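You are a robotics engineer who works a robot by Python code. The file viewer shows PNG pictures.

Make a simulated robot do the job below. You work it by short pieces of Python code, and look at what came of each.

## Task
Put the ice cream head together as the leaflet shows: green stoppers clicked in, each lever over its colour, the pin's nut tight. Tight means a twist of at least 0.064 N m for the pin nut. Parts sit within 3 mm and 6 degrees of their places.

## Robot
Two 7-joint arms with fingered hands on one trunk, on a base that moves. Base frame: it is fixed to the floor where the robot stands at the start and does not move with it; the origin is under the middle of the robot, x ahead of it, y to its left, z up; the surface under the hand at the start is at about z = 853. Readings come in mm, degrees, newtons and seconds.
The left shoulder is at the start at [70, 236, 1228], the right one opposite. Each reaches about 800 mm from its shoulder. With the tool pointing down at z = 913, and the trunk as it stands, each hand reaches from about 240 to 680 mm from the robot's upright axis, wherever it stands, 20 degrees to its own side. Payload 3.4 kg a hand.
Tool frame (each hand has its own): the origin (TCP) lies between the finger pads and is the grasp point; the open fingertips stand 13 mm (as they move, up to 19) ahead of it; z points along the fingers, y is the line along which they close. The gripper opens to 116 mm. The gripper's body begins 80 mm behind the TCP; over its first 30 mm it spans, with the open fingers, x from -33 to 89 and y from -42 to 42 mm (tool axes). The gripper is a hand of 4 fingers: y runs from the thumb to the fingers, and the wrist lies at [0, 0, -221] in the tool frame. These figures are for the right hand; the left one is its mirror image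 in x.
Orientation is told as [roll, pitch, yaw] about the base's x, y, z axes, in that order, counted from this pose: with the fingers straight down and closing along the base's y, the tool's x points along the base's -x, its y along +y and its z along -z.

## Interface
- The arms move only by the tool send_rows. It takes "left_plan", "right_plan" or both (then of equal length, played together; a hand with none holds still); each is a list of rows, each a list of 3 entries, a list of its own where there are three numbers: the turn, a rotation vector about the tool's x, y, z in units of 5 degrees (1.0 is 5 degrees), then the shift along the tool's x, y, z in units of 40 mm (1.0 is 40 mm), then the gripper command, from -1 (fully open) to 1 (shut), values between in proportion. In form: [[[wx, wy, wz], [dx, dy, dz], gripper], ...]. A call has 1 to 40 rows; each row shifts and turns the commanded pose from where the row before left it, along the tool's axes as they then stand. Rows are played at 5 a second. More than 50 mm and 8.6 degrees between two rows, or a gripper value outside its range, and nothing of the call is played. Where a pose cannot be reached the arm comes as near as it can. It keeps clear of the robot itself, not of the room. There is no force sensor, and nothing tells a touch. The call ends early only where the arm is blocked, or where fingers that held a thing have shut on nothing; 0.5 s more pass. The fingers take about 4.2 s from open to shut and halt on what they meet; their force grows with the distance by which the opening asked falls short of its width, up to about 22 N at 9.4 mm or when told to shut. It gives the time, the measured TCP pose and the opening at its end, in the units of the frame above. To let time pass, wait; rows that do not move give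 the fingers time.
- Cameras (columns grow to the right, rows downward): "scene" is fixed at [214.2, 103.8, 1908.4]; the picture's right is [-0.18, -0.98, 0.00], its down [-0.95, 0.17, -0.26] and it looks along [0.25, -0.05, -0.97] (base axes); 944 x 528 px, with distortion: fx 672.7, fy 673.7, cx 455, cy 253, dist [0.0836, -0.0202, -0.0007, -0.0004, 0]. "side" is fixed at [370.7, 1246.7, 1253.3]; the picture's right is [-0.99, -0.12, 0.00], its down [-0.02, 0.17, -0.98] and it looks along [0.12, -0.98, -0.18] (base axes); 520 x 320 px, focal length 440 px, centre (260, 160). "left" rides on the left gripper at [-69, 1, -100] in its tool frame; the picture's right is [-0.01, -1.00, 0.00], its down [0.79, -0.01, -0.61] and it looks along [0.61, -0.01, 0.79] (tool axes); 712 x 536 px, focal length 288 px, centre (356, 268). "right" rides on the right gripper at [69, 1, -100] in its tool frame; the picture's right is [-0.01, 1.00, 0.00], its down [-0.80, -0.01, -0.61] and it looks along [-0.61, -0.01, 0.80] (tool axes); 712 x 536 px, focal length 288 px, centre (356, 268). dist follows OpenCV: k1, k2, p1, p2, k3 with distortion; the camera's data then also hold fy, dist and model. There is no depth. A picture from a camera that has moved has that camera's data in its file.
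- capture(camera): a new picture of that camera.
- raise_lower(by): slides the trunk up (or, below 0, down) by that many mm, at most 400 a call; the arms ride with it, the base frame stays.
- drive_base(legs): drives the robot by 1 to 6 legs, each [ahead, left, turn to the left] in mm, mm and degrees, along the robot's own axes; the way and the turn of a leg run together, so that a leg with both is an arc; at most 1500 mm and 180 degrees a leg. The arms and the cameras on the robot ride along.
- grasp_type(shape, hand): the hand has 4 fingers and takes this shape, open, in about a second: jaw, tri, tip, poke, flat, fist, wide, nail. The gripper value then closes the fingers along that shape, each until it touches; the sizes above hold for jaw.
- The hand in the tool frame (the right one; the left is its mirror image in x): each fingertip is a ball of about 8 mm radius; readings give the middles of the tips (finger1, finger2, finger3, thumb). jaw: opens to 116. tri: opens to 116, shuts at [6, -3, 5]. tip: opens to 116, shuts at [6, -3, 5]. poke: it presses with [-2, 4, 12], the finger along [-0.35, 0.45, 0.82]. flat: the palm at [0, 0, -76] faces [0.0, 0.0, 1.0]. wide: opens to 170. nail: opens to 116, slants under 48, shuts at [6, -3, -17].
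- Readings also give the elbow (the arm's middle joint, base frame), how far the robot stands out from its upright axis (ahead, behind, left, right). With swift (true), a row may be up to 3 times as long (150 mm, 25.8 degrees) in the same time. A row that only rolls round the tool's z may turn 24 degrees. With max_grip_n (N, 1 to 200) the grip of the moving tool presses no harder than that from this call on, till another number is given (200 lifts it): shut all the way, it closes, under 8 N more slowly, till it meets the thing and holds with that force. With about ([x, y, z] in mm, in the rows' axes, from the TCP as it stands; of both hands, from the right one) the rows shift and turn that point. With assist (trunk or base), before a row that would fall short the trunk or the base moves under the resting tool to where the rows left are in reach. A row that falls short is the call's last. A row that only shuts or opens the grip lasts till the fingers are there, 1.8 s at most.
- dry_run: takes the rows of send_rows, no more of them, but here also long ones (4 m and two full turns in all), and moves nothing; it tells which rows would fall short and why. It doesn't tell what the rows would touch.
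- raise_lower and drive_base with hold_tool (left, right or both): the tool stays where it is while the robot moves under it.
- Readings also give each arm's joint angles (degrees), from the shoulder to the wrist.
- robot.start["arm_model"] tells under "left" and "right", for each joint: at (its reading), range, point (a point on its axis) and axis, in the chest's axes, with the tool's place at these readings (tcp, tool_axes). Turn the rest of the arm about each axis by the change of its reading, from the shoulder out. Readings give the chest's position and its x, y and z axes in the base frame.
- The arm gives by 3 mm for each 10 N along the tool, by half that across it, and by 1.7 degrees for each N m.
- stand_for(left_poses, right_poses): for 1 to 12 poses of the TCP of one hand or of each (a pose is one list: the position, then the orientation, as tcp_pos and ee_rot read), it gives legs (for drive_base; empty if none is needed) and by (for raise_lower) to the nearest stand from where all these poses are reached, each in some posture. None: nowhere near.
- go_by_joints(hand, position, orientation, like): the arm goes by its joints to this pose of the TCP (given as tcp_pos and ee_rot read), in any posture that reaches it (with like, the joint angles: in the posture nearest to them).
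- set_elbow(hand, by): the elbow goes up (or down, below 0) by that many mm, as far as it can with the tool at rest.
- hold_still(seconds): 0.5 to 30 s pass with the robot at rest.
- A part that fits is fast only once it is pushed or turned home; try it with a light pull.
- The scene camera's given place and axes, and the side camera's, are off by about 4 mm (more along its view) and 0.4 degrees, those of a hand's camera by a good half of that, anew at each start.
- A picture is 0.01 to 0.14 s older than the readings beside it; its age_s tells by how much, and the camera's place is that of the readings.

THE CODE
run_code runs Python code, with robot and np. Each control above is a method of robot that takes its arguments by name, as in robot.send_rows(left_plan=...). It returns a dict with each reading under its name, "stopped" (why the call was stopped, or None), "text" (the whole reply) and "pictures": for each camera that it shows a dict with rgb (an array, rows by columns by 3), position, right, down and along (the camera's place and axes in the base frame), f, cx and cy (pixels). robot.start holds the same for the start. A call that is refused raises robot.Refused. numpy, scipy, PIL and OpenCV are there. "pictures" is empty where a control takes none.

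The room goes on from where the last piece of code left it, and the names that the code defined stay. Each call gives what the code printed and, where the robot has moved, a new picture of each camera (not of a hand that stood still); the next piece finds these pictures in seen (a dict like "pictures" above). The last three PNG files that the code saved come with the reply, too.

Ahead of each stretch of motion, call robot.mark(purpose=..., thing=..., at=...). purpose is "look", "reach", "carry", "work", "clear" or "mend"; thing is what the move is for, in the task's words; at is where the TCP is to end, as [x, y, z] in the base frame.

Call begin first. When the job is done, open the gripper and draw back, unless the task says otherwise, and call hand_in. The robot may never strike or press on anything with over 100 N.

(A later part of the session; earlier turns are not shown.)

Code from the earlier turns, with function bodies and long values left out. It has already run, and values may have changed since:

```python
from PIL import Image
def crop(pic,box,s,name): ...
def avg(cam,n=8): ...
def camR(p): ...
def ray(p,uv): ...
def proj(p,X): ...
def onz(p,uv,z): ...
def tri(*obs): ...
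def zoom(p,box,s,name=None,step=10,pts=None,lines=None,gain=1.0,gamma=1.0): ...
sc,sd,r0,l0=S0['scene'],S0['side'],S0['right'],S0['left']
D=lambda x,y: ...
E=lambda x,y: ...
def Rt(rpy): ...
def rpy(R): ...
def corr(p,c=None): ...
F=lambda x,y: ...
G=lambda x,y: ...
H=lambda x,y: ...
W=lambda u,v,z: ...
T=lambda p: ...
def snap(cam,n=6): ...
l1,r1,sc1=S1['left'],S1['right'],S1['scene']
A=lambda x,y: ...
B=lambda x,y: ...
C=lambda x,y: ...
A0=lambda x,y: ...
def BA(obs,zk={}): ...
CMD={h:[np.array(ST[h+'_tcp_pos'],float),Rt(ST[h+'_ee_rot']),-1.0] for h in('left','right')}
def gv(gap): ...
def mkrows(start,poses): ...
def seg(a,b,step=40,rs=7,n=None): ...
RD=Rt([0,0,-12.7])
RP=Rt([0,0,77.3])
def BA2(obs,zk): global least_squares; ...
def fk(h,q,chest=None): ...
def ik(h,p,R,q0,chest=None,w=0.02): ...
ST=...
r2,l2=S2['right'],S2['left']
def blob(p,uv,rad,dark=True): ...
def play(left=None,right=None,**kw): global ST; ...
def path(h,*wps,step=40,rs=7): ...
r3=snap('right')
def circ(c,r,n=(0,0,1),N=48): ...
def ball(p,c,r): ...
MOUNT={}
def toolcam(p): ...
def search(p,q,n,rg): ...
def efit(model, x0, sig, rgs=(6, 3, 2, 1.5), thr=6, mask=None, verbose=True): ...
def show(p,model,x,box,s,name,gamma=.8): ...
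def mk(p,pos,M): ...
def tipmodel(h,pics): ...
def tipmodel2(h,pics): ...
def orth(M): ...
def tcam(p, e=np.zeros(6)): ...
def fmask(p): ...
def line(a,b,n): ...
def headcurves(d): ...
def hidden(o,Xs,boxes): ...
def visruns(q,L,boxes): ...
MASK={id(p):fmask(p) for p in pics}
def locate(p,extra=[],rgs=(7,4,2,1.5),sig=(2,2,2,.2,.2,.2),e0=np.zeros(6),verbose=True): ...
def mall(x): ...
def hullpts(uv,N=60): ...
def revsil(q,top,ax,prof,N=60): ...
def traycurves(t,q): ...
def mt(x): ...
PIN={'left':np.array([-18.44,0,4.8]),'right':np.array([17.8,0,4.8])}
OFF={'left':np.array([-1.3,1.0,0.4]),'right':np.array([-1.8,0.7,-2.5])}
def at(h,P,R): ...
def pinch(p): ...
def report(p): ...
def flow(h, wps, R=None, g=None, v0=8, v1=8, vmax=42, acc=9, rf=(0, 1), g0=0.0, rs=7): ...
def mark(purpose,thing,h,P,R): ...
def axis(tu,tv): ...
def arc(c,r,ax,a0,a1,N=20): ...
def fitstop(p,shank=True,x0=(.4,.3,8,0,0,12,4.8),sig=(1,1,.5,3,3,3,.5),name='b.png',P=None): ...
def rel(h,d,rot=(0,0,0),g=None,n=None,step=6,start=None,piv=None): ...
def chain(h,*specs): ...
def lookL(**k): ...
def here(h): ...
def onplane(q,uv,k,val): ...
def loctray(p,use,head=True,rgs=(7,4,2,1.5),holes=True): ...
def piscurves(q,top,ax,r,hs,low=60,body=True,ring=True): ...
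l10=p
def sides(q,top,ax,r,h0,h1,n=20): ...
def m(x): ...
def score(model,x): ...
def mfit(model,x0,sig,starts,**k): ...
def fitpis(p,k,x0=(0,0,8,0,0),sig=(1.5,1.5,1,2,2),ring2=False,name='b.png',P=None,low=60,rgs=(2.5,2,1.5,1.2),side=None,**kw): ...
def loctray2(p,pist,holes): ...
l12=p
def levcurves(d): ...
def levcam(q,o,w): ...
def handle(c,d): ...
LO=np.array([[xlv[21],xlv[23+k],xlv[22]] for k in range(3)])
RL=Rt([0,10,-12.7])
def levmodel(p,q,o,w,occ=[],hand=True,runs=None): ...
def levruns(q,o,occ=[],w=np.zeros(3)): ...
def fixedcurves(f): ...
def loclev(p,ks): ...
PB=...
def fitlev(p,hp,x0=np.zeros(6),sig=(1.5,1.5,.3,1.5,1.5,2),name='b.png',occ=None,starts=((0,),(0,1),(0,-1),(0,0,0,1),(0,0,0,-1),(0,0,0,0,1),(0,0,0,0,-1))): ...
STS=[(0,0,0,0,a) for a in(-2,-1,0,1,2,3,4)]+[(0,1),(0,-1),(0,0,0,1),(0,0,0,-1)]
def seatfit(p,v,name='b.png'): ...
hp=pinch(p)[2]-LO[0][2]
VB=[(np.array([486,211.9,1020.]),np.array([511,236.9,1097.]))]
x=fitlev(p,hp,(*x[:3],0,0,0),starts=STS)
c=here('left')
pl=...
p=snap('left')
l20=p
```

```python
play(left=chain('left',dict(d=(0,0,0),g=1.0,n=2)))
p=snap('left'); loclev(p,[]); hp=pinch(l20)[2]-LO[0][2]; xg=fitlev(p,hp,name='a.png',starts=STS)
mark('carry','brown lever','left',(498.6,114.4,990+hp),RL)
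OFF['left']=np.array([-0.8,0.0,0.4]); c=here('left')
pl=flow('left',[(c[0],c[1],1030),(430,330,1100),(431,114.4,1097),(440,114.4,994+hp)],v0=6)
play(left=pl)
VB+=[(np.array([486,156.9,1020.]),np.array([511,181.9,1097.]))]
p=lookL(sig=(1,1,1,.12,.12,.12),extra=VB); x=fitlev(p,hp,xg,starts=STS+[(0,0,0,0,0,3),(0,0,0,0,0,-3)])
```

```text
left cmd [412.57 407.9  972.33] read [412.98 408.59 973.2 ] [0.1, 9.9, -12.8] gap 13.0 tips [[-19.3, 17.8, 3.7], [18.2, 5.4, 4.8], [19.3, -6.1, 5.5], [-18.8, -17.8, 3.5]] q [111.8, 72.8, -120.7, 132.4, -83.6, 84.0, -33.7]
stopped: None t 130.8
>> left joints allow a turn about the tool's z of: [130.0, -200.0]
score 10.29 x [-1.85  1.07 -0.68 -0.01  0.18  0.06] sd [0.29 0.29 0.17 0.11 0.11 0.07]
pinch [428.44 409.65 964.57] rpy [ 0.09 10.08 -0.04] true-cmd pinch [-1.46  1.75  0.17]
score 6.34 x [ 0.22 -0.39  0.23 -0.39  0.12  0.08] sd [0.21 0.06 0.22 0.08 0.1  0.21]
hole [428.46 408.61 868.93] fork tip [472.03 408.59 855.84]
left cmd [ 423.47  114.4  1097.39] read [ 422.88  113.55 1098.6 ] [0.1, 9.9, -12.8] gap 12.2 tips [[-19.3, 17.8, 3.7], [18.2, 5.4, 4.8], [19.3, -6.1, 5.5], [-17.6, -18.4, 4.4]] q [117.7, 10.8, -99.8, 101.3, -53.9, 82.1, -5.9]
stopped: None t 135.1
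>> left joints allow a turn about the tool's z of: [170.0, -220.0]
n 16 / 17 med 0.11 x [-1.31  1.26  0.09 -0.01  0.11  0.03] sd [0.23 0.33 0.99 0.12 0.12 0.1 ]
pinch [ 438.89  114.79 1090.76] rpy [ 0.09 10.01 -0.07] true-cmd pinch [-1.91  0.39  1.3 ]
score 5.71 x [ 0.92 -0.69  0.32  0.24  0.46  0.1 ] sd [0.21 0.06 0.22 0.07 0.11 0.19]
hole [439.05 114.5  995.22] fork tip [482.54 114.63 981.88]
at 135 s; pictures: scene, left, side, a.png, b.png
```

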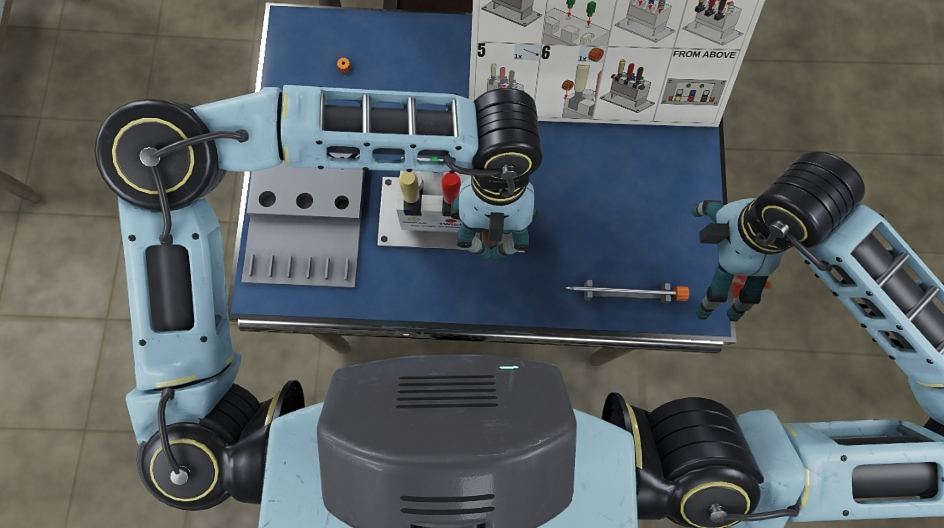

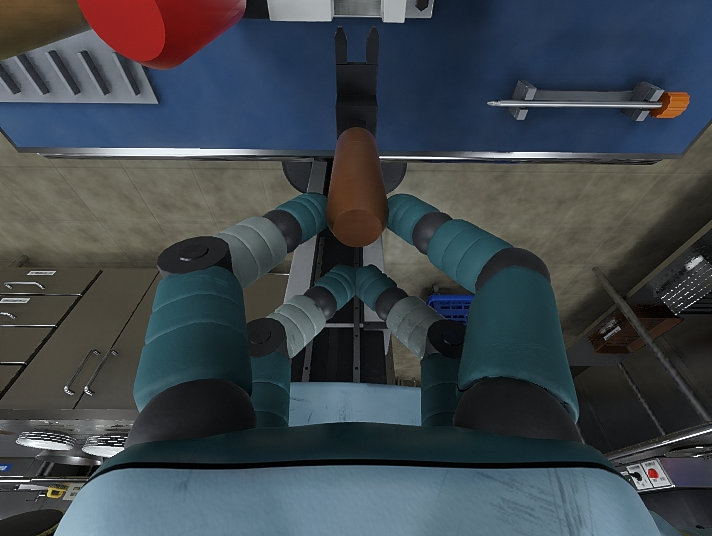

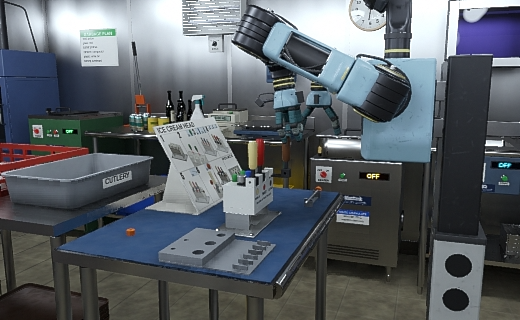

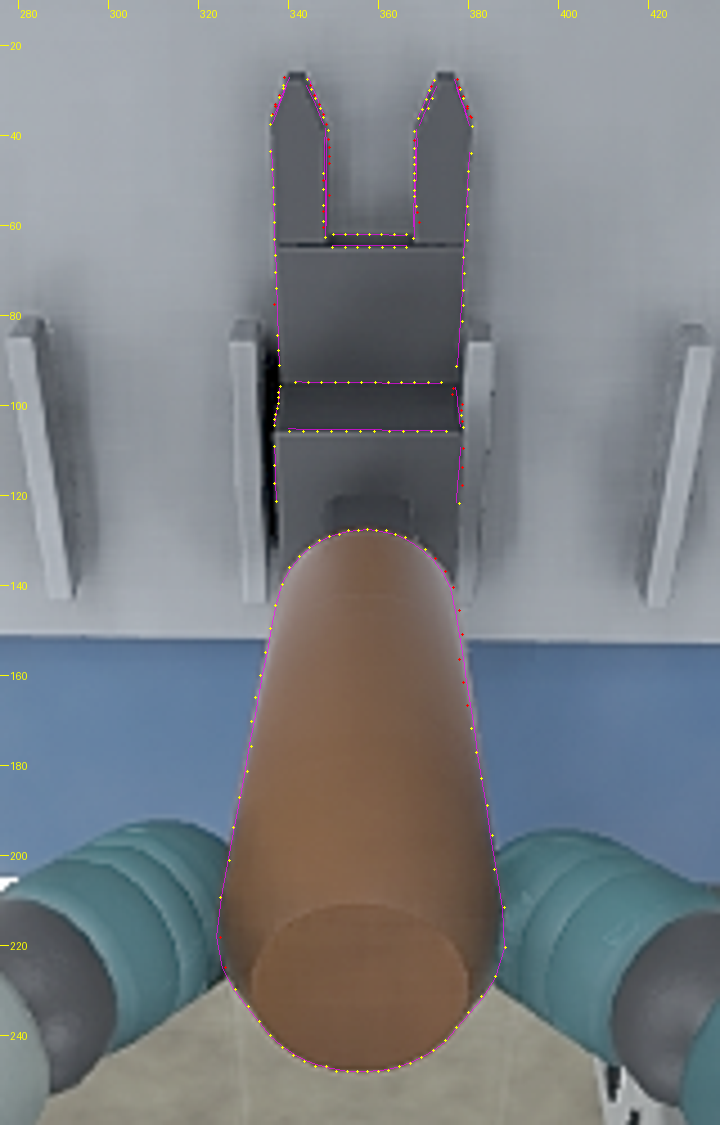

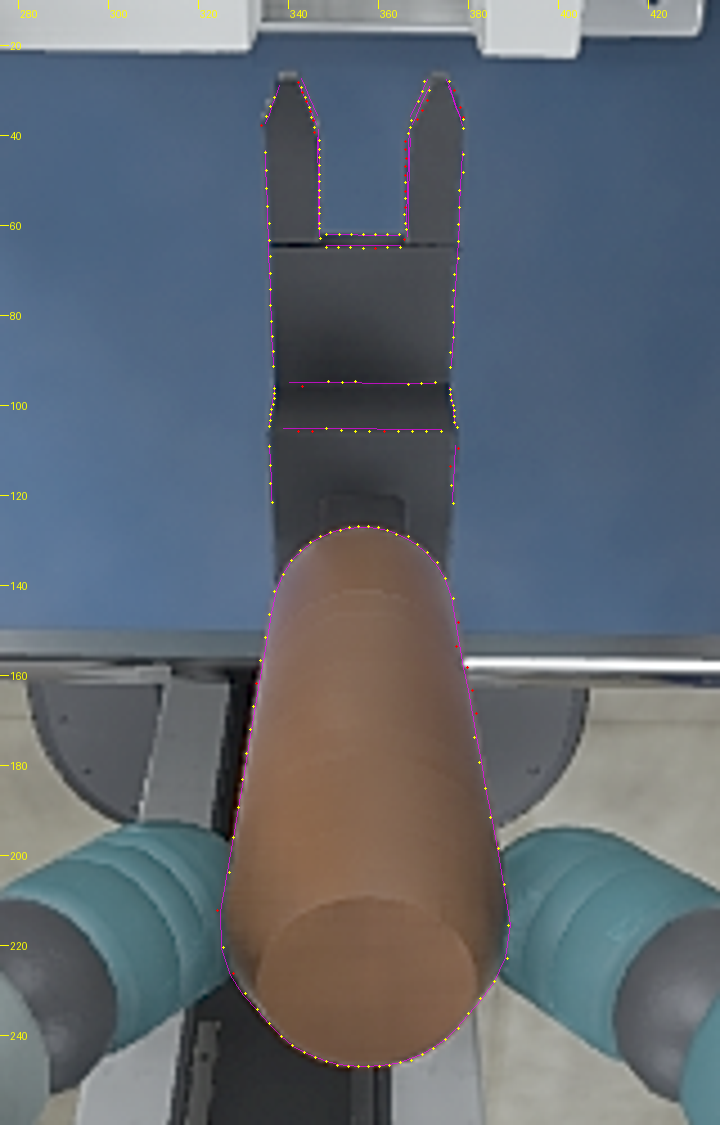

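```python
l21=p
play(left=chain('left',dict(d=(4,0,0),rot=(-.2,-.3,0),n=1),dict(d=(30,0,-1.3),n=5)))
p=lookL(sig=(1,1,1,.15,.15,.15),extra=VB+PB); x=fitlev(p,hp,(*x[:3],0,0,0),starts=STS)
```

```text
left cmd [ 457.43  114.43 1096.  ] read [ 457.66  115.23 1095.3 ] [-0.3, 9.8, -13.0] gap 12.2 tips [[-19.3, 17.8, 3.7], [18.2, 5.4, 4.8], [19.3, -6.1, 5.5], [-17.6, -18.4, 4.4]] q [116.5, 10.0, -101.7, 95.0, -54.7, 83.2, -11.5]
stopped: None t 137.0
>> left joints allow a turn about the tool's z of: [170.0, -220.0]
n 87 / 92 med 0.14 x [-1.92  1.29 -0.22 -0.06  0.16  0.11] sd [0.24 0.21 0.28 0.12 0.14 0.06]
pinch [ 473.07  116.44 1087.17] rpy [-0.36  9.96 -0.2 ] true-cmd pinch [-1.73  2.04 -1.  ]
score 6.29 x [ 1.   -0.69  0.44 -0.47  0.4  -0.28] sd [0.2  0.06 0.22 0.08 0.1  0.2 ]
hole [473.4  114.97 991.75] fork tip [516.91 114.65 978.45]
at 137 s; pictures: scene, left, side, b.png
```

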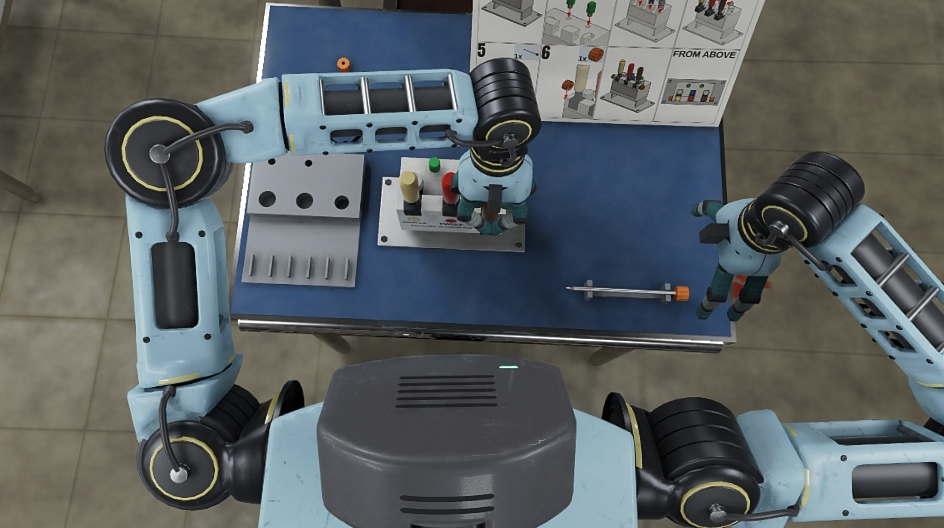

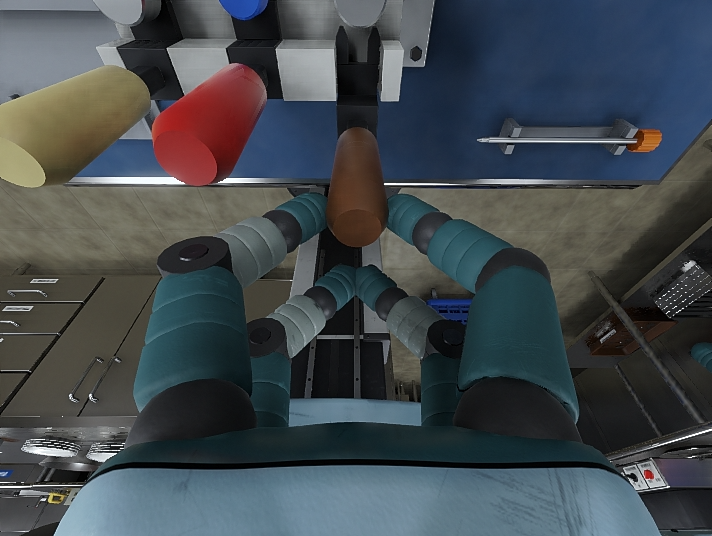

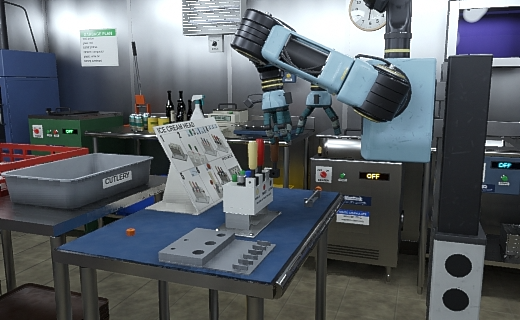

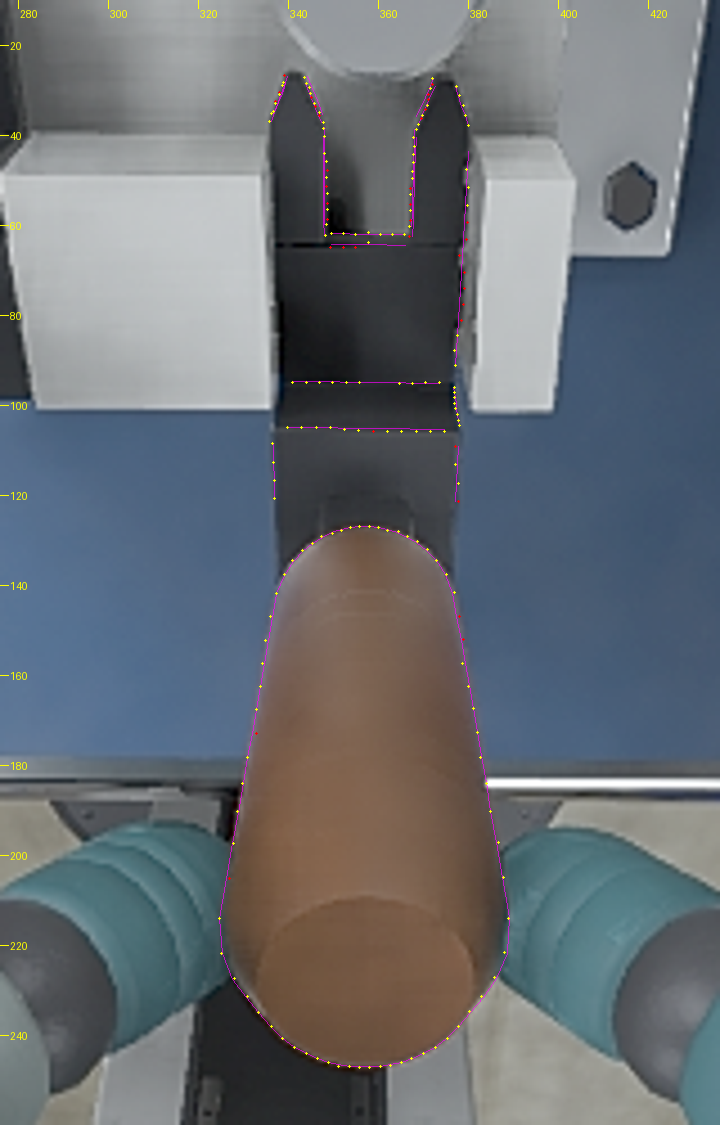

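```python
l22=p
play(left=chain('left',dict(d=(.8,-1.3,-.2),rot=(.2,0,.2),n=1),dict(d=(3.5,0,-.6),n=1),dict(d=(14,0,0),n=4)))
p=lookL(sig=(1,1,1,.15,.15,.15),extra=VB+PB); x=fitlev(p,hp,(*x[:3],0,0,0),starts=STS)
```

```text
left cmd [ 475.73  113.04 1095.2 ] read [ 476.2   112.13 1094.9 ] [0.3, 9.9, -12.3] gap 12.2 tips [[-19.3, 17.8, 3.7], [18.2, 5.4, 4.8], [19.3, -6.1, 5.5], [-17.6, -18.4, 4.4]] q [115.5, 8.3, -102.2, 89.8, -55.0, 85.1, -14.0]
stopped: None t 138.5
>> left joints allow a turn about the tool's z of: [160.0, -220.0]
n 117 / 134 med 0.21 x [-1.8   2.2  -0.52  0.05  0.16  0.04] sd [0.26 0.21 0.25 0.12 0.13 0.07]
pinch [ 491.71  114.5  1086.44] rpy [ 0.36 10.06  0.45] true-cmd pinch [-1.39  1.4  -0.93]
score 7.01 x [ 1.1  -0.71  0.53  0.38  0.79  0.67] sd [0.21 0.06 0.23 0.09 0.12 0.39]
hole [491.49 114.42 991.12] fork tip [534.9  115.02 977.52]
at 139 s; pictures: scene, left, side, b.png
```

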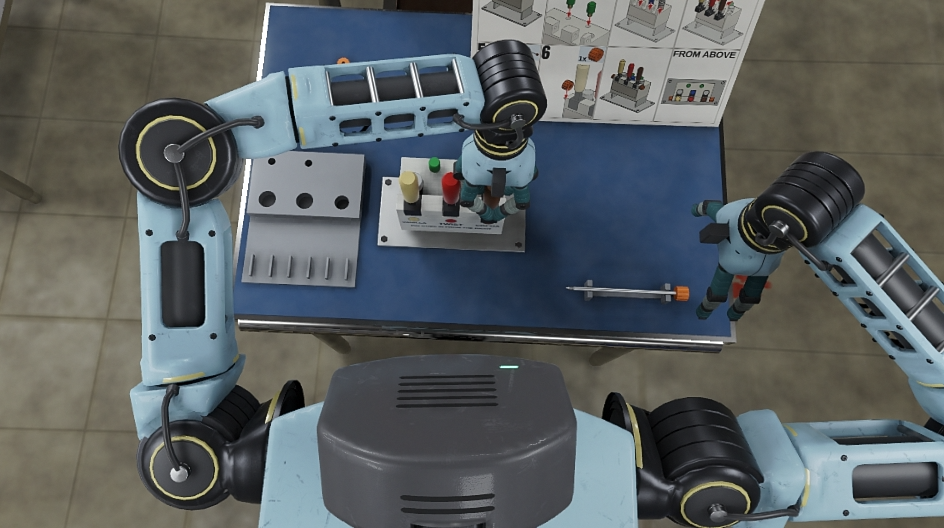

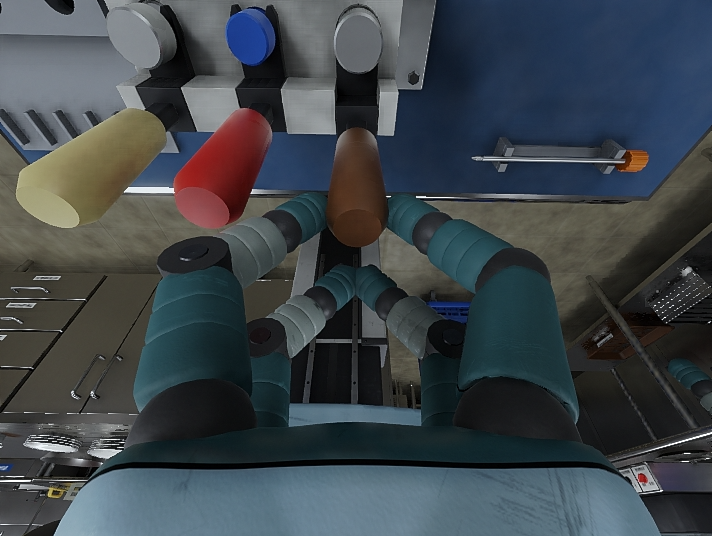

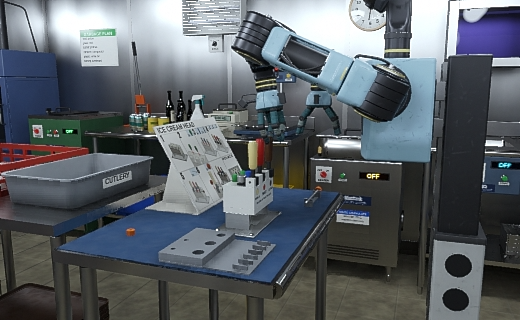

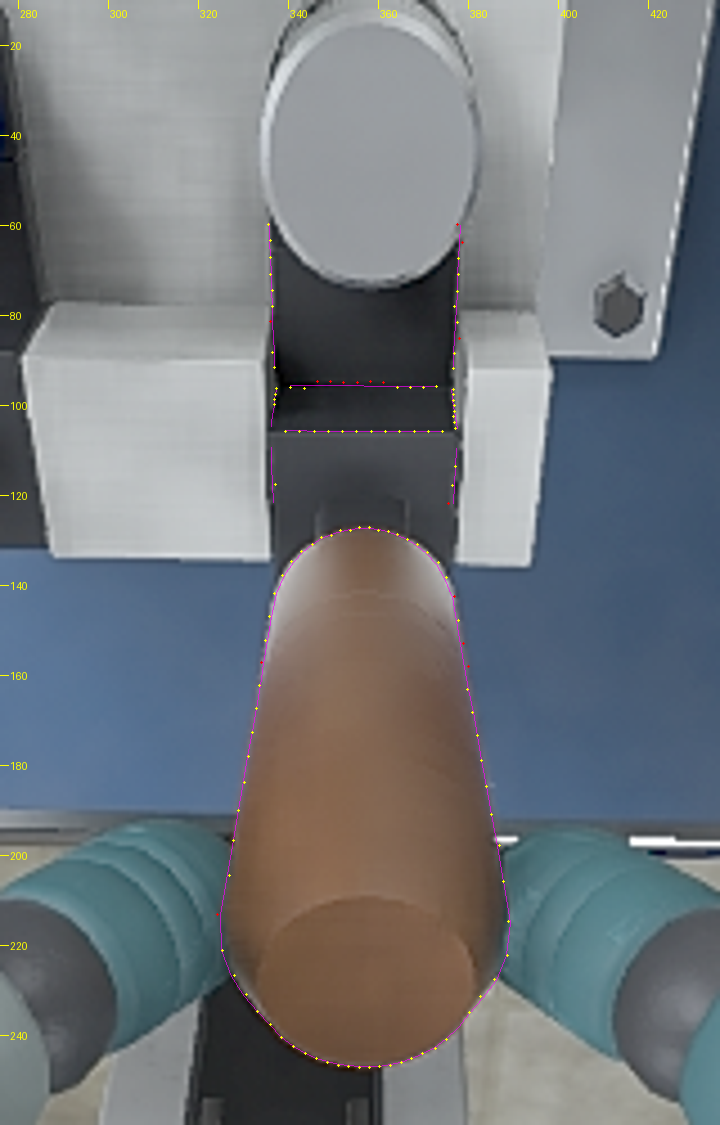

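```python
play(left=chain('left',dict(d=(6.8,0,-.1),n=2),dict(d=(0,0,-.8),n=1)))
p=lookL(sig=(1,1,1,.15,.15,.15),extra=VB+PB); x=fitlev(p,hp,(*x[:3],0,0,0),starts=STS)
```

```text
left cmd [ 482.53  113.04 1094.3 ] read [ 483.15  113.6  1095.4 ] [0.3, 9.9, -12.3] gap 12.2 tips [[-19.3, 17.8, 3.7], [18.2, 5.4, 4.8], [19.3, -6.1, 5.5], [-17.6, -18.4, 4.4]] q [115.0, 7.9, -102.3, 88.1, -55.3, 85.6, -15.1]
stopped: None t 139.4
>> left joints allow a turn about the tool's z of: [160.0, -220.0]
n 129 / 138 med 0.24 x [-1.46  0.78 -0.77 -0.07  0.2   0.01] sd [0.26 0.21 0.24 0.11 0.13 0.07]
pinch [ 498.99  114.51 1086.67] rpy [ 0.23 10.1   0.4 ] true-cmd pinch [-0.91  1.41  0.2 ]
score 7.01 x [ 1.18 -0.64  0.65  0.1   0.88  1.22] sd [0.21 0.06 0.23 0.09 0.11 0.25]
hole [498.7  114.04 991.46] fork tip [542.08 114.98 977.79]
at 139 s; pictures: scene, left, side, b.png
```

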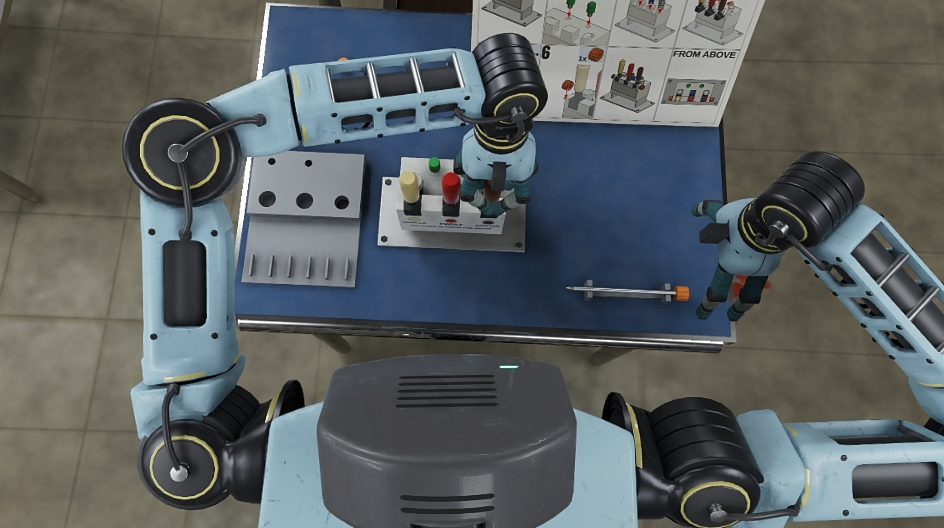

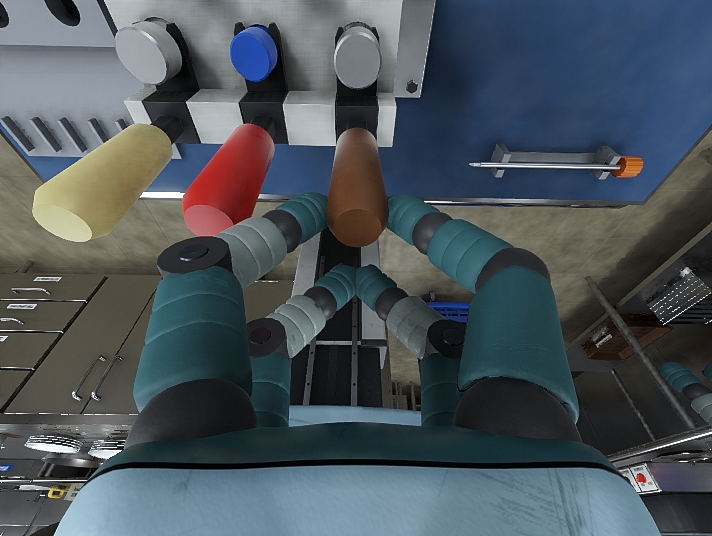

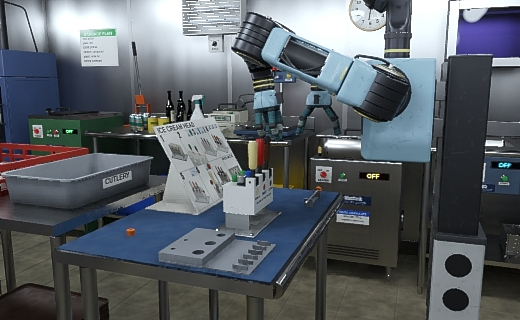

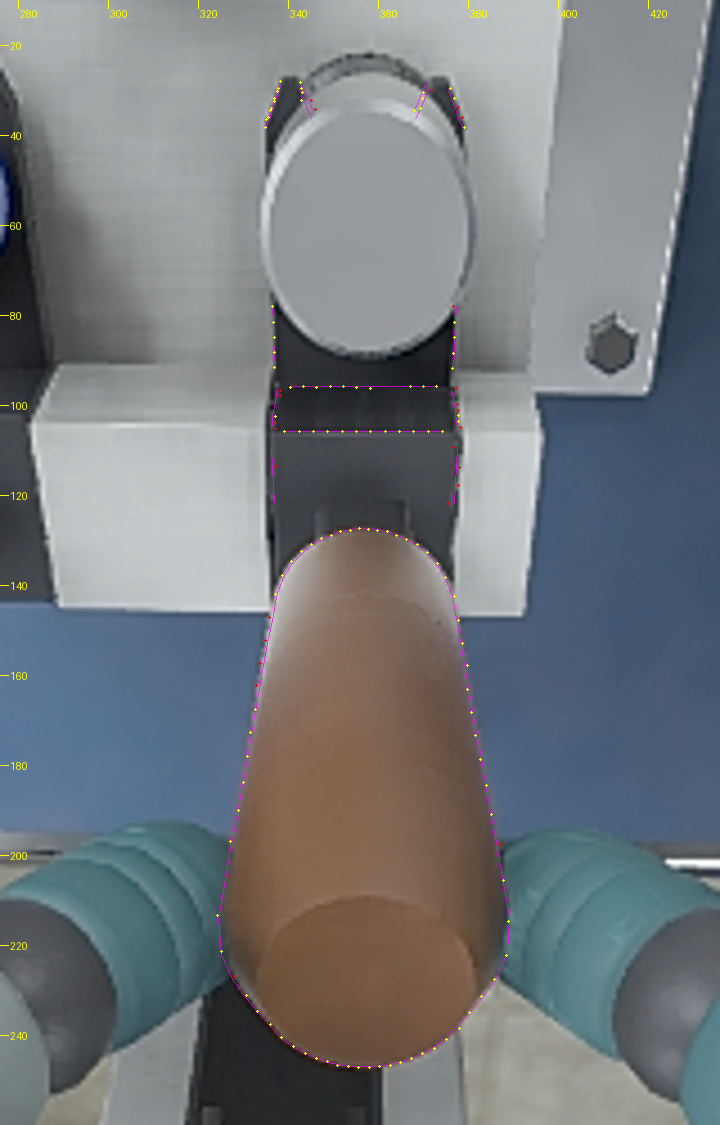

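```python
play(left=chain('left',dict(d=(0,0,-1.1),n=1)))
mark('clear','brown lever','left',(499,114.5,1085.5),RL)
play(left=chain('left',dict(d=(0,0,0),g=gv(30.5),n=1)))
p=lookL(sig=(1,1,1,.15,.15,.15),extra=VB+PB); l23=p
for v in(114.4,169.4,224.4): seatfit(p,v)
zoom(l21,(480,70,700,130),6,'a.png'); zoom(r3,(325,80,390,265),6,'b.png')
im=Image.new('RGB',(1500,500))
for i,(pp,c) in enumerate(((sc,(344,65)),(sd,(131,232)),(r0,(454,349)))): im.paste(zoom(pp,(c[0]-12,c[1]-12,c[0]+13,c[1]+13),20,step=5),(500*i,0))
im.save('c.png')
```

```text
left cmd [ 482.53  113.04 1093.2 ] read [ 482.62  111.84 1093.1 ] [0.3, 9.9, -12.3] gap 12.2 tips [[-19.3, 17.8, 3.7], [18.2, 5.4, 4.8], [19.3, -6.1, 5.5], [-17.6, -18.4, 4.4]] q [114.9, 7.8, -102.5, 88.2, -55.4, 85.4, -15.1]
stopped: None t 139.9
>> left joints allow a turn about the tool's z of: [160.0, -220.0]
left cmd [ 482.53  113.04 1093.2 ] read [ 482.52  111.82 1093.  ] [0.3, 9.9, -12.3] gap 30.1 tips [[-18.5, 24.6, 4.7], [18.9, 22.7, 5.6], [19.0, -23.1, 4.4], [-18.0, -23.4, 4.9]] q [114.9, 7.8, -102.5, 88.2, -55.5, 85.4, -15.0]
stopped: None t 141.2
>> left joints allow a turn about the tool's z of: [160.0, -220.0]
n 128 / 144 med 0.21 x [-0.96  2.03 -0.49 -0.    0.19  0.01] sd [0.26 0.2  0.24 0.11 0.13 0.07]
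pinch [ 498.88  114.   1084.56] rpy [ 0.3  10.09  0.41] true-cmd pinch [-1.02  0.9  -0.81]
score 7.62 x [ 0.08 -0.53 -0.09 -0.2   0.54  0.99] sd [0.09 0.11 0.22 0.08 0.11 0.26]
score 6.8 x [ 0.96 -0.53 -0.19  0.32  0.38  0.42] sd [0.09 0.11 0.22 0.1  0.11 0.26]
score 7.88 x [ 0.03  0.18  0.    0.99  0.5  -1.18] sd [0.08 0.13 0.2  0.15 0.1  0.24]
at 141 s; pictures: scene, left, side, a.png, b.png, c.png
```

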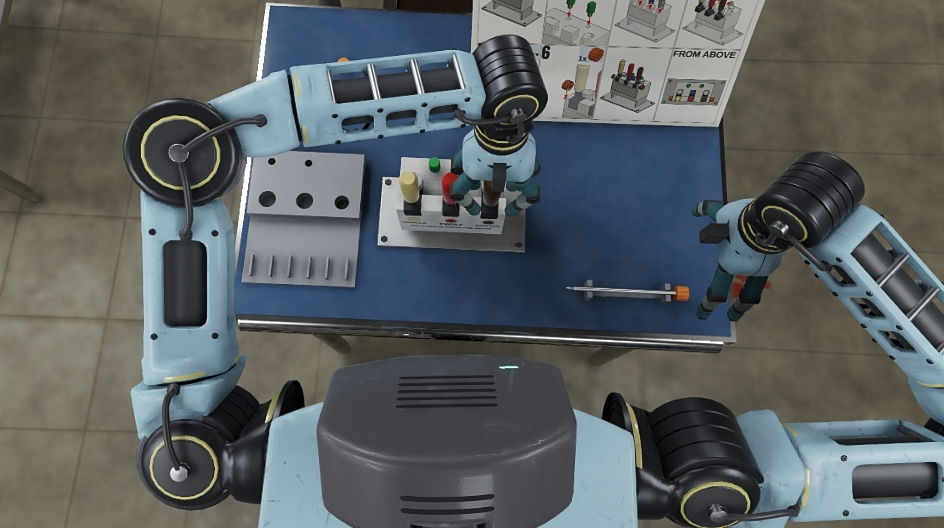

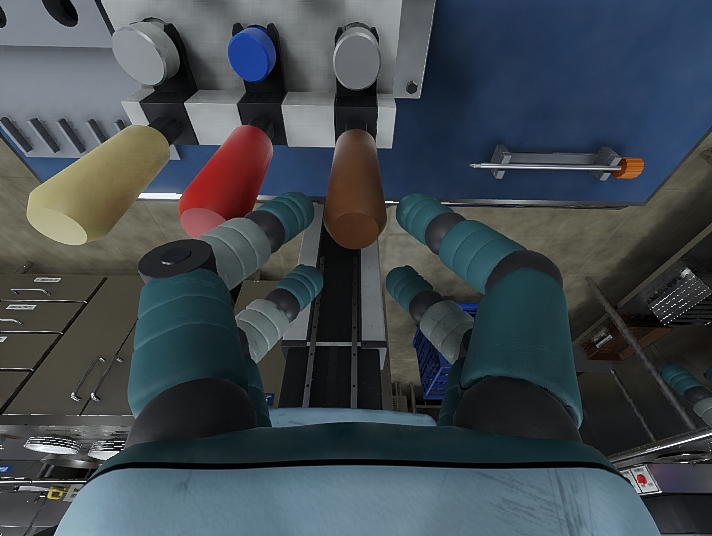

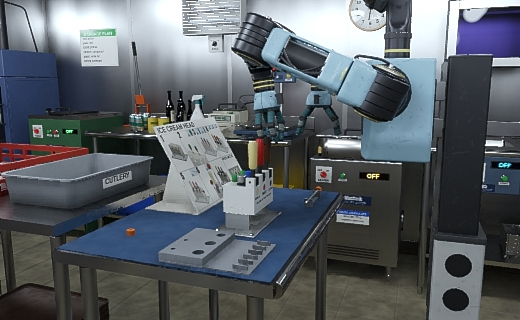

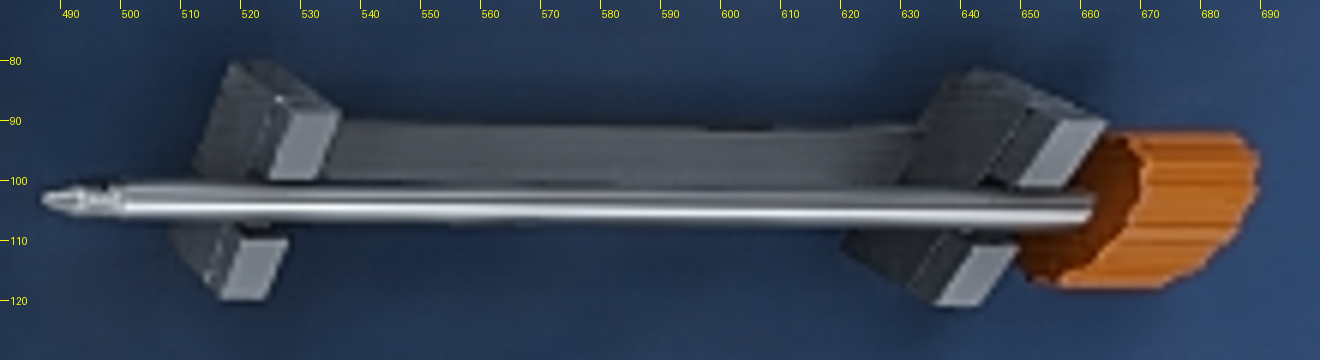

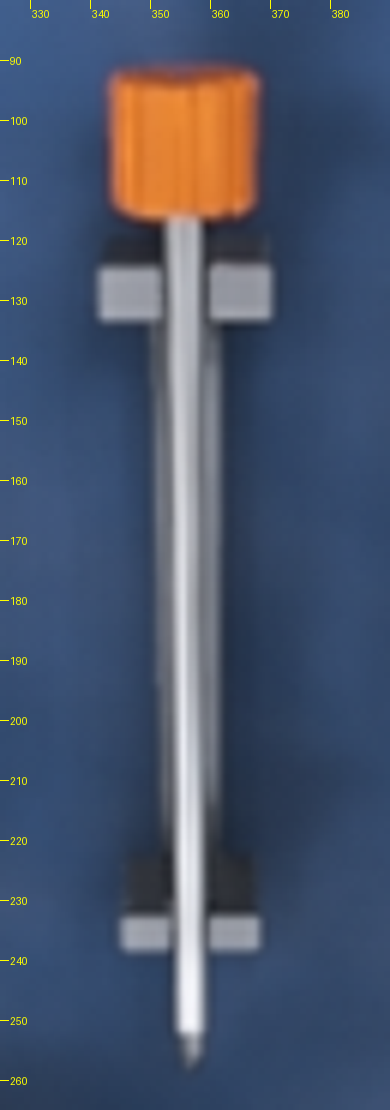

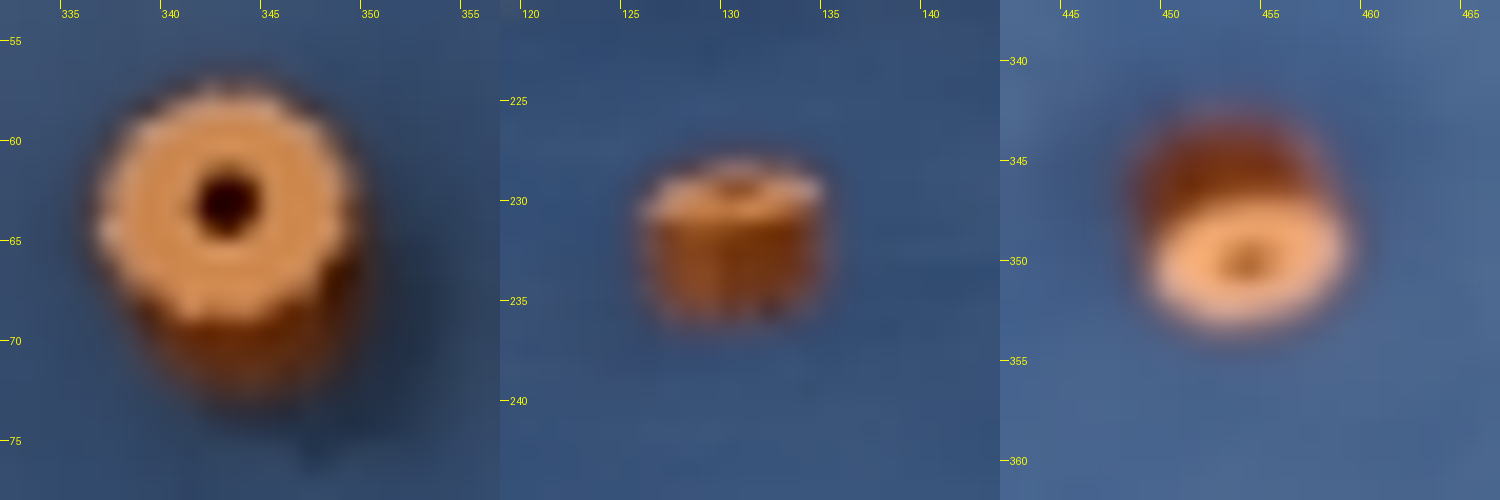

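```python
def pincurves(q,root,ax,d,s0=3,s1=150,head=True,tip=True):
    rs,rh,lh,ls,rt,lt=d; ax=ax/np.linalg.norm(ax)
    out=sides(q,root+ax*s1,ax,rs,0,s1-s0,40)
    if head: out.append(revsil(q,root,ax,[(0,rh-.7),(.8,rh),(lh-.8,rh),(lh,rh-.7)],50))
    if tip:
        h=revsil(q,root+ax*lt,ax,[(0,.9),(3,rt),(lt-ls,rt)],40); t=proj(q,root+ax*lt); b=proj(q,root+ax*ls)
        i0=pincurves.i0.setdefault(id(q['rgb']),int(np.argmax((h[:-1]-b)@(t-b)))); out.append(h[:-1][(np.arange(-7,8)+i0)%40])
    return out
pincurves.i0={}
pv=[l22,l23,l12,l10,r3,r1,r2]; pq=[tcam(a,a['e']) for a in pv]
def mp(x): return [(a,c) for a,q in zip(pv,pq) for c in pincurves(q,x[:3],np.array([x[3],1,x[4]]),x[5:11],s0=22)]
xp=efit(mp,[411,-182.7,876.5,0,0,3,11.5,20,158,2.2,170.5],[2,2,2,.01,.01,.5,.5,1,1,.3,2],rgs=(3,2,1.5),mask=MASK,thr=3); print(xp.round(3).tolist())
show(l22,mp,xp,(465,110,675,170),6,'a.png'); show(r3,mp,xp,(325,80,390,265),6,'b.png')
q=tcam(r3,r3['e']); print([onz(q,uv,880) for uv in[(341.5,124.2),(370.3,133.5),(345,232.7),(368.3,238.5)]])
print(tri((tcam(sc,sc['e']),(343.35,63.1)),(tcam(sd,sd['e']),(130.9,229.5)),(tcam(r0,r0['e']),(454.4,350.2))))
```

```text
n 1008 / 1022 med 0.23 x [ 411.83 -182.17  875.82    0.      0.      2.08   11.08   17.34  157.99    1.8   168.63] sd [0.05 0.12 0.1  0.   0.   0.03 0.06 0.18 1.   0.19 0.18]
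[411.827, -182.171, 875.818, 0.001, 0.005, 2.081, 11.075, 17.343, 157.994, 1.805, 168.632]
[array([ 425.31, -174.66,  880.  ]), array([ 397.54, -166.14,  880.  ]), array([425.85, -55.19, 880.  ]), array([397.55, -46.77, 880.  ])]
(array([790.46, 369.43, 866.41]), array([0.62, 0.44, 0.24]))
at 141 s; pictures: a.png, b.png
```

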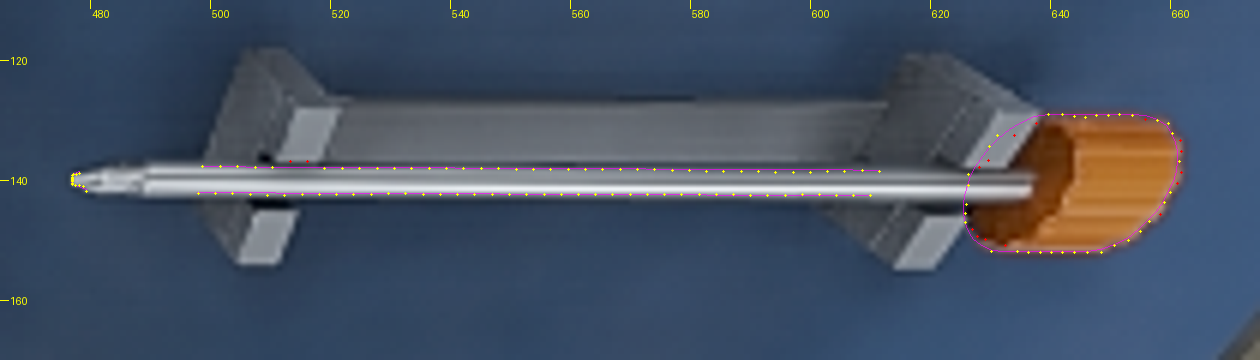

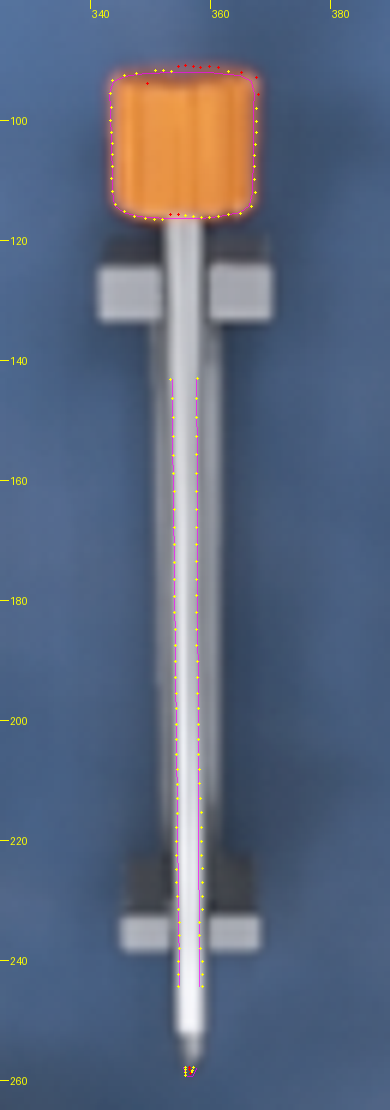

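```python
mark('reach','pin','right',(411.8,-191,876),RP)
print(T(ST['right_tcp_pos']),T(CMD['right'][0]))
OFF['left']=np.array([-1.2,1.5,0.]); c=here('left')
pl=flow('left',[(c[0],c[1],1140),(530,200,1145),(650,369.4,1060),(650,369.4,960)],R=RD,g=gv(38),g0=.15,rf=(.15,.8))
pr=flow('right',[(411.8,-191,990),(411.8,-191,915)],g=gv(40),vmax=14)
print(len(pl),len(pr)); print(robot.dry_run(left_plan=mkrows(CMD['left'],pl))['text'][:40],robot.dry_run(right_plan=mkrows(CMD['right'],pr))['text'][:40])
play(left=pl,right=pr)
r4=snap('right')
m=tipmodel2('right',[(r3,115.9),(r4,ST['right_finger_gap'])]); xr=efit(m,[0,-1,2,0,0,0,7.6,18.4,7.7],[3,3,3,.1,.1,.1,.3,.3,.3],rgs=(5,3,2)); show(r4,m,xr,(230,180,480,320),5,'a.png')
print(MOUNT['right'][0]+xr[:3])
```

```text
[ 410.65 -167.42 1089.1 ] [ 411. -165. 1090.]
16 14
every row is in reach
left fingertips at every row is in reach
right fingertips a
left cmd [632.76 367.9  964.8 ] read [633.23 368.73 966.4 ] [0.0, 0.3, -12.6] gap 37.6 tips [[-19.2, 27.8, 5.3], [19.8, 26.3, 5.8], [19.1, -26.8, 4.7], [-18.0, -26.8, 4.5]] q [101.8, 38.9, -114.2, 84.1, -78.8, 74.5, -48.6]
right cmd [ 413.6 -173.9  922.3] read [ 414.15 -174.73  921.8 ] [0.0, 0.0, 77.3] gap 40.9 tips [[19.4, 27.7, 4.3], [-19.1, 27.8, 3.8], [-19.0, -27.8, 4.0], [19.1, -27.3, 4.3]] q [106.0, 94.6, -124.4, 135.8, -104.5, 78.1, 43.6]
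stopped: None t 144.7
>> left joints allow a turn about the tool's z of: [120.0, -230.0]
>> right joints allow a turn about the tool's z of: [120.0, -210.0]
n 233 / 240 med 0.16 x [-2.61 -1.14  3.01  0.07  0.02 -0.07  7.84 18.54  7.51] sd [0.21 0.15 0.19 0.06 0.09 0.04 0.1  0.05 0.11]
[ 66.51  -1.34 -95.25]
at 145 s; pictures: scene, right, left, side, a.png
```

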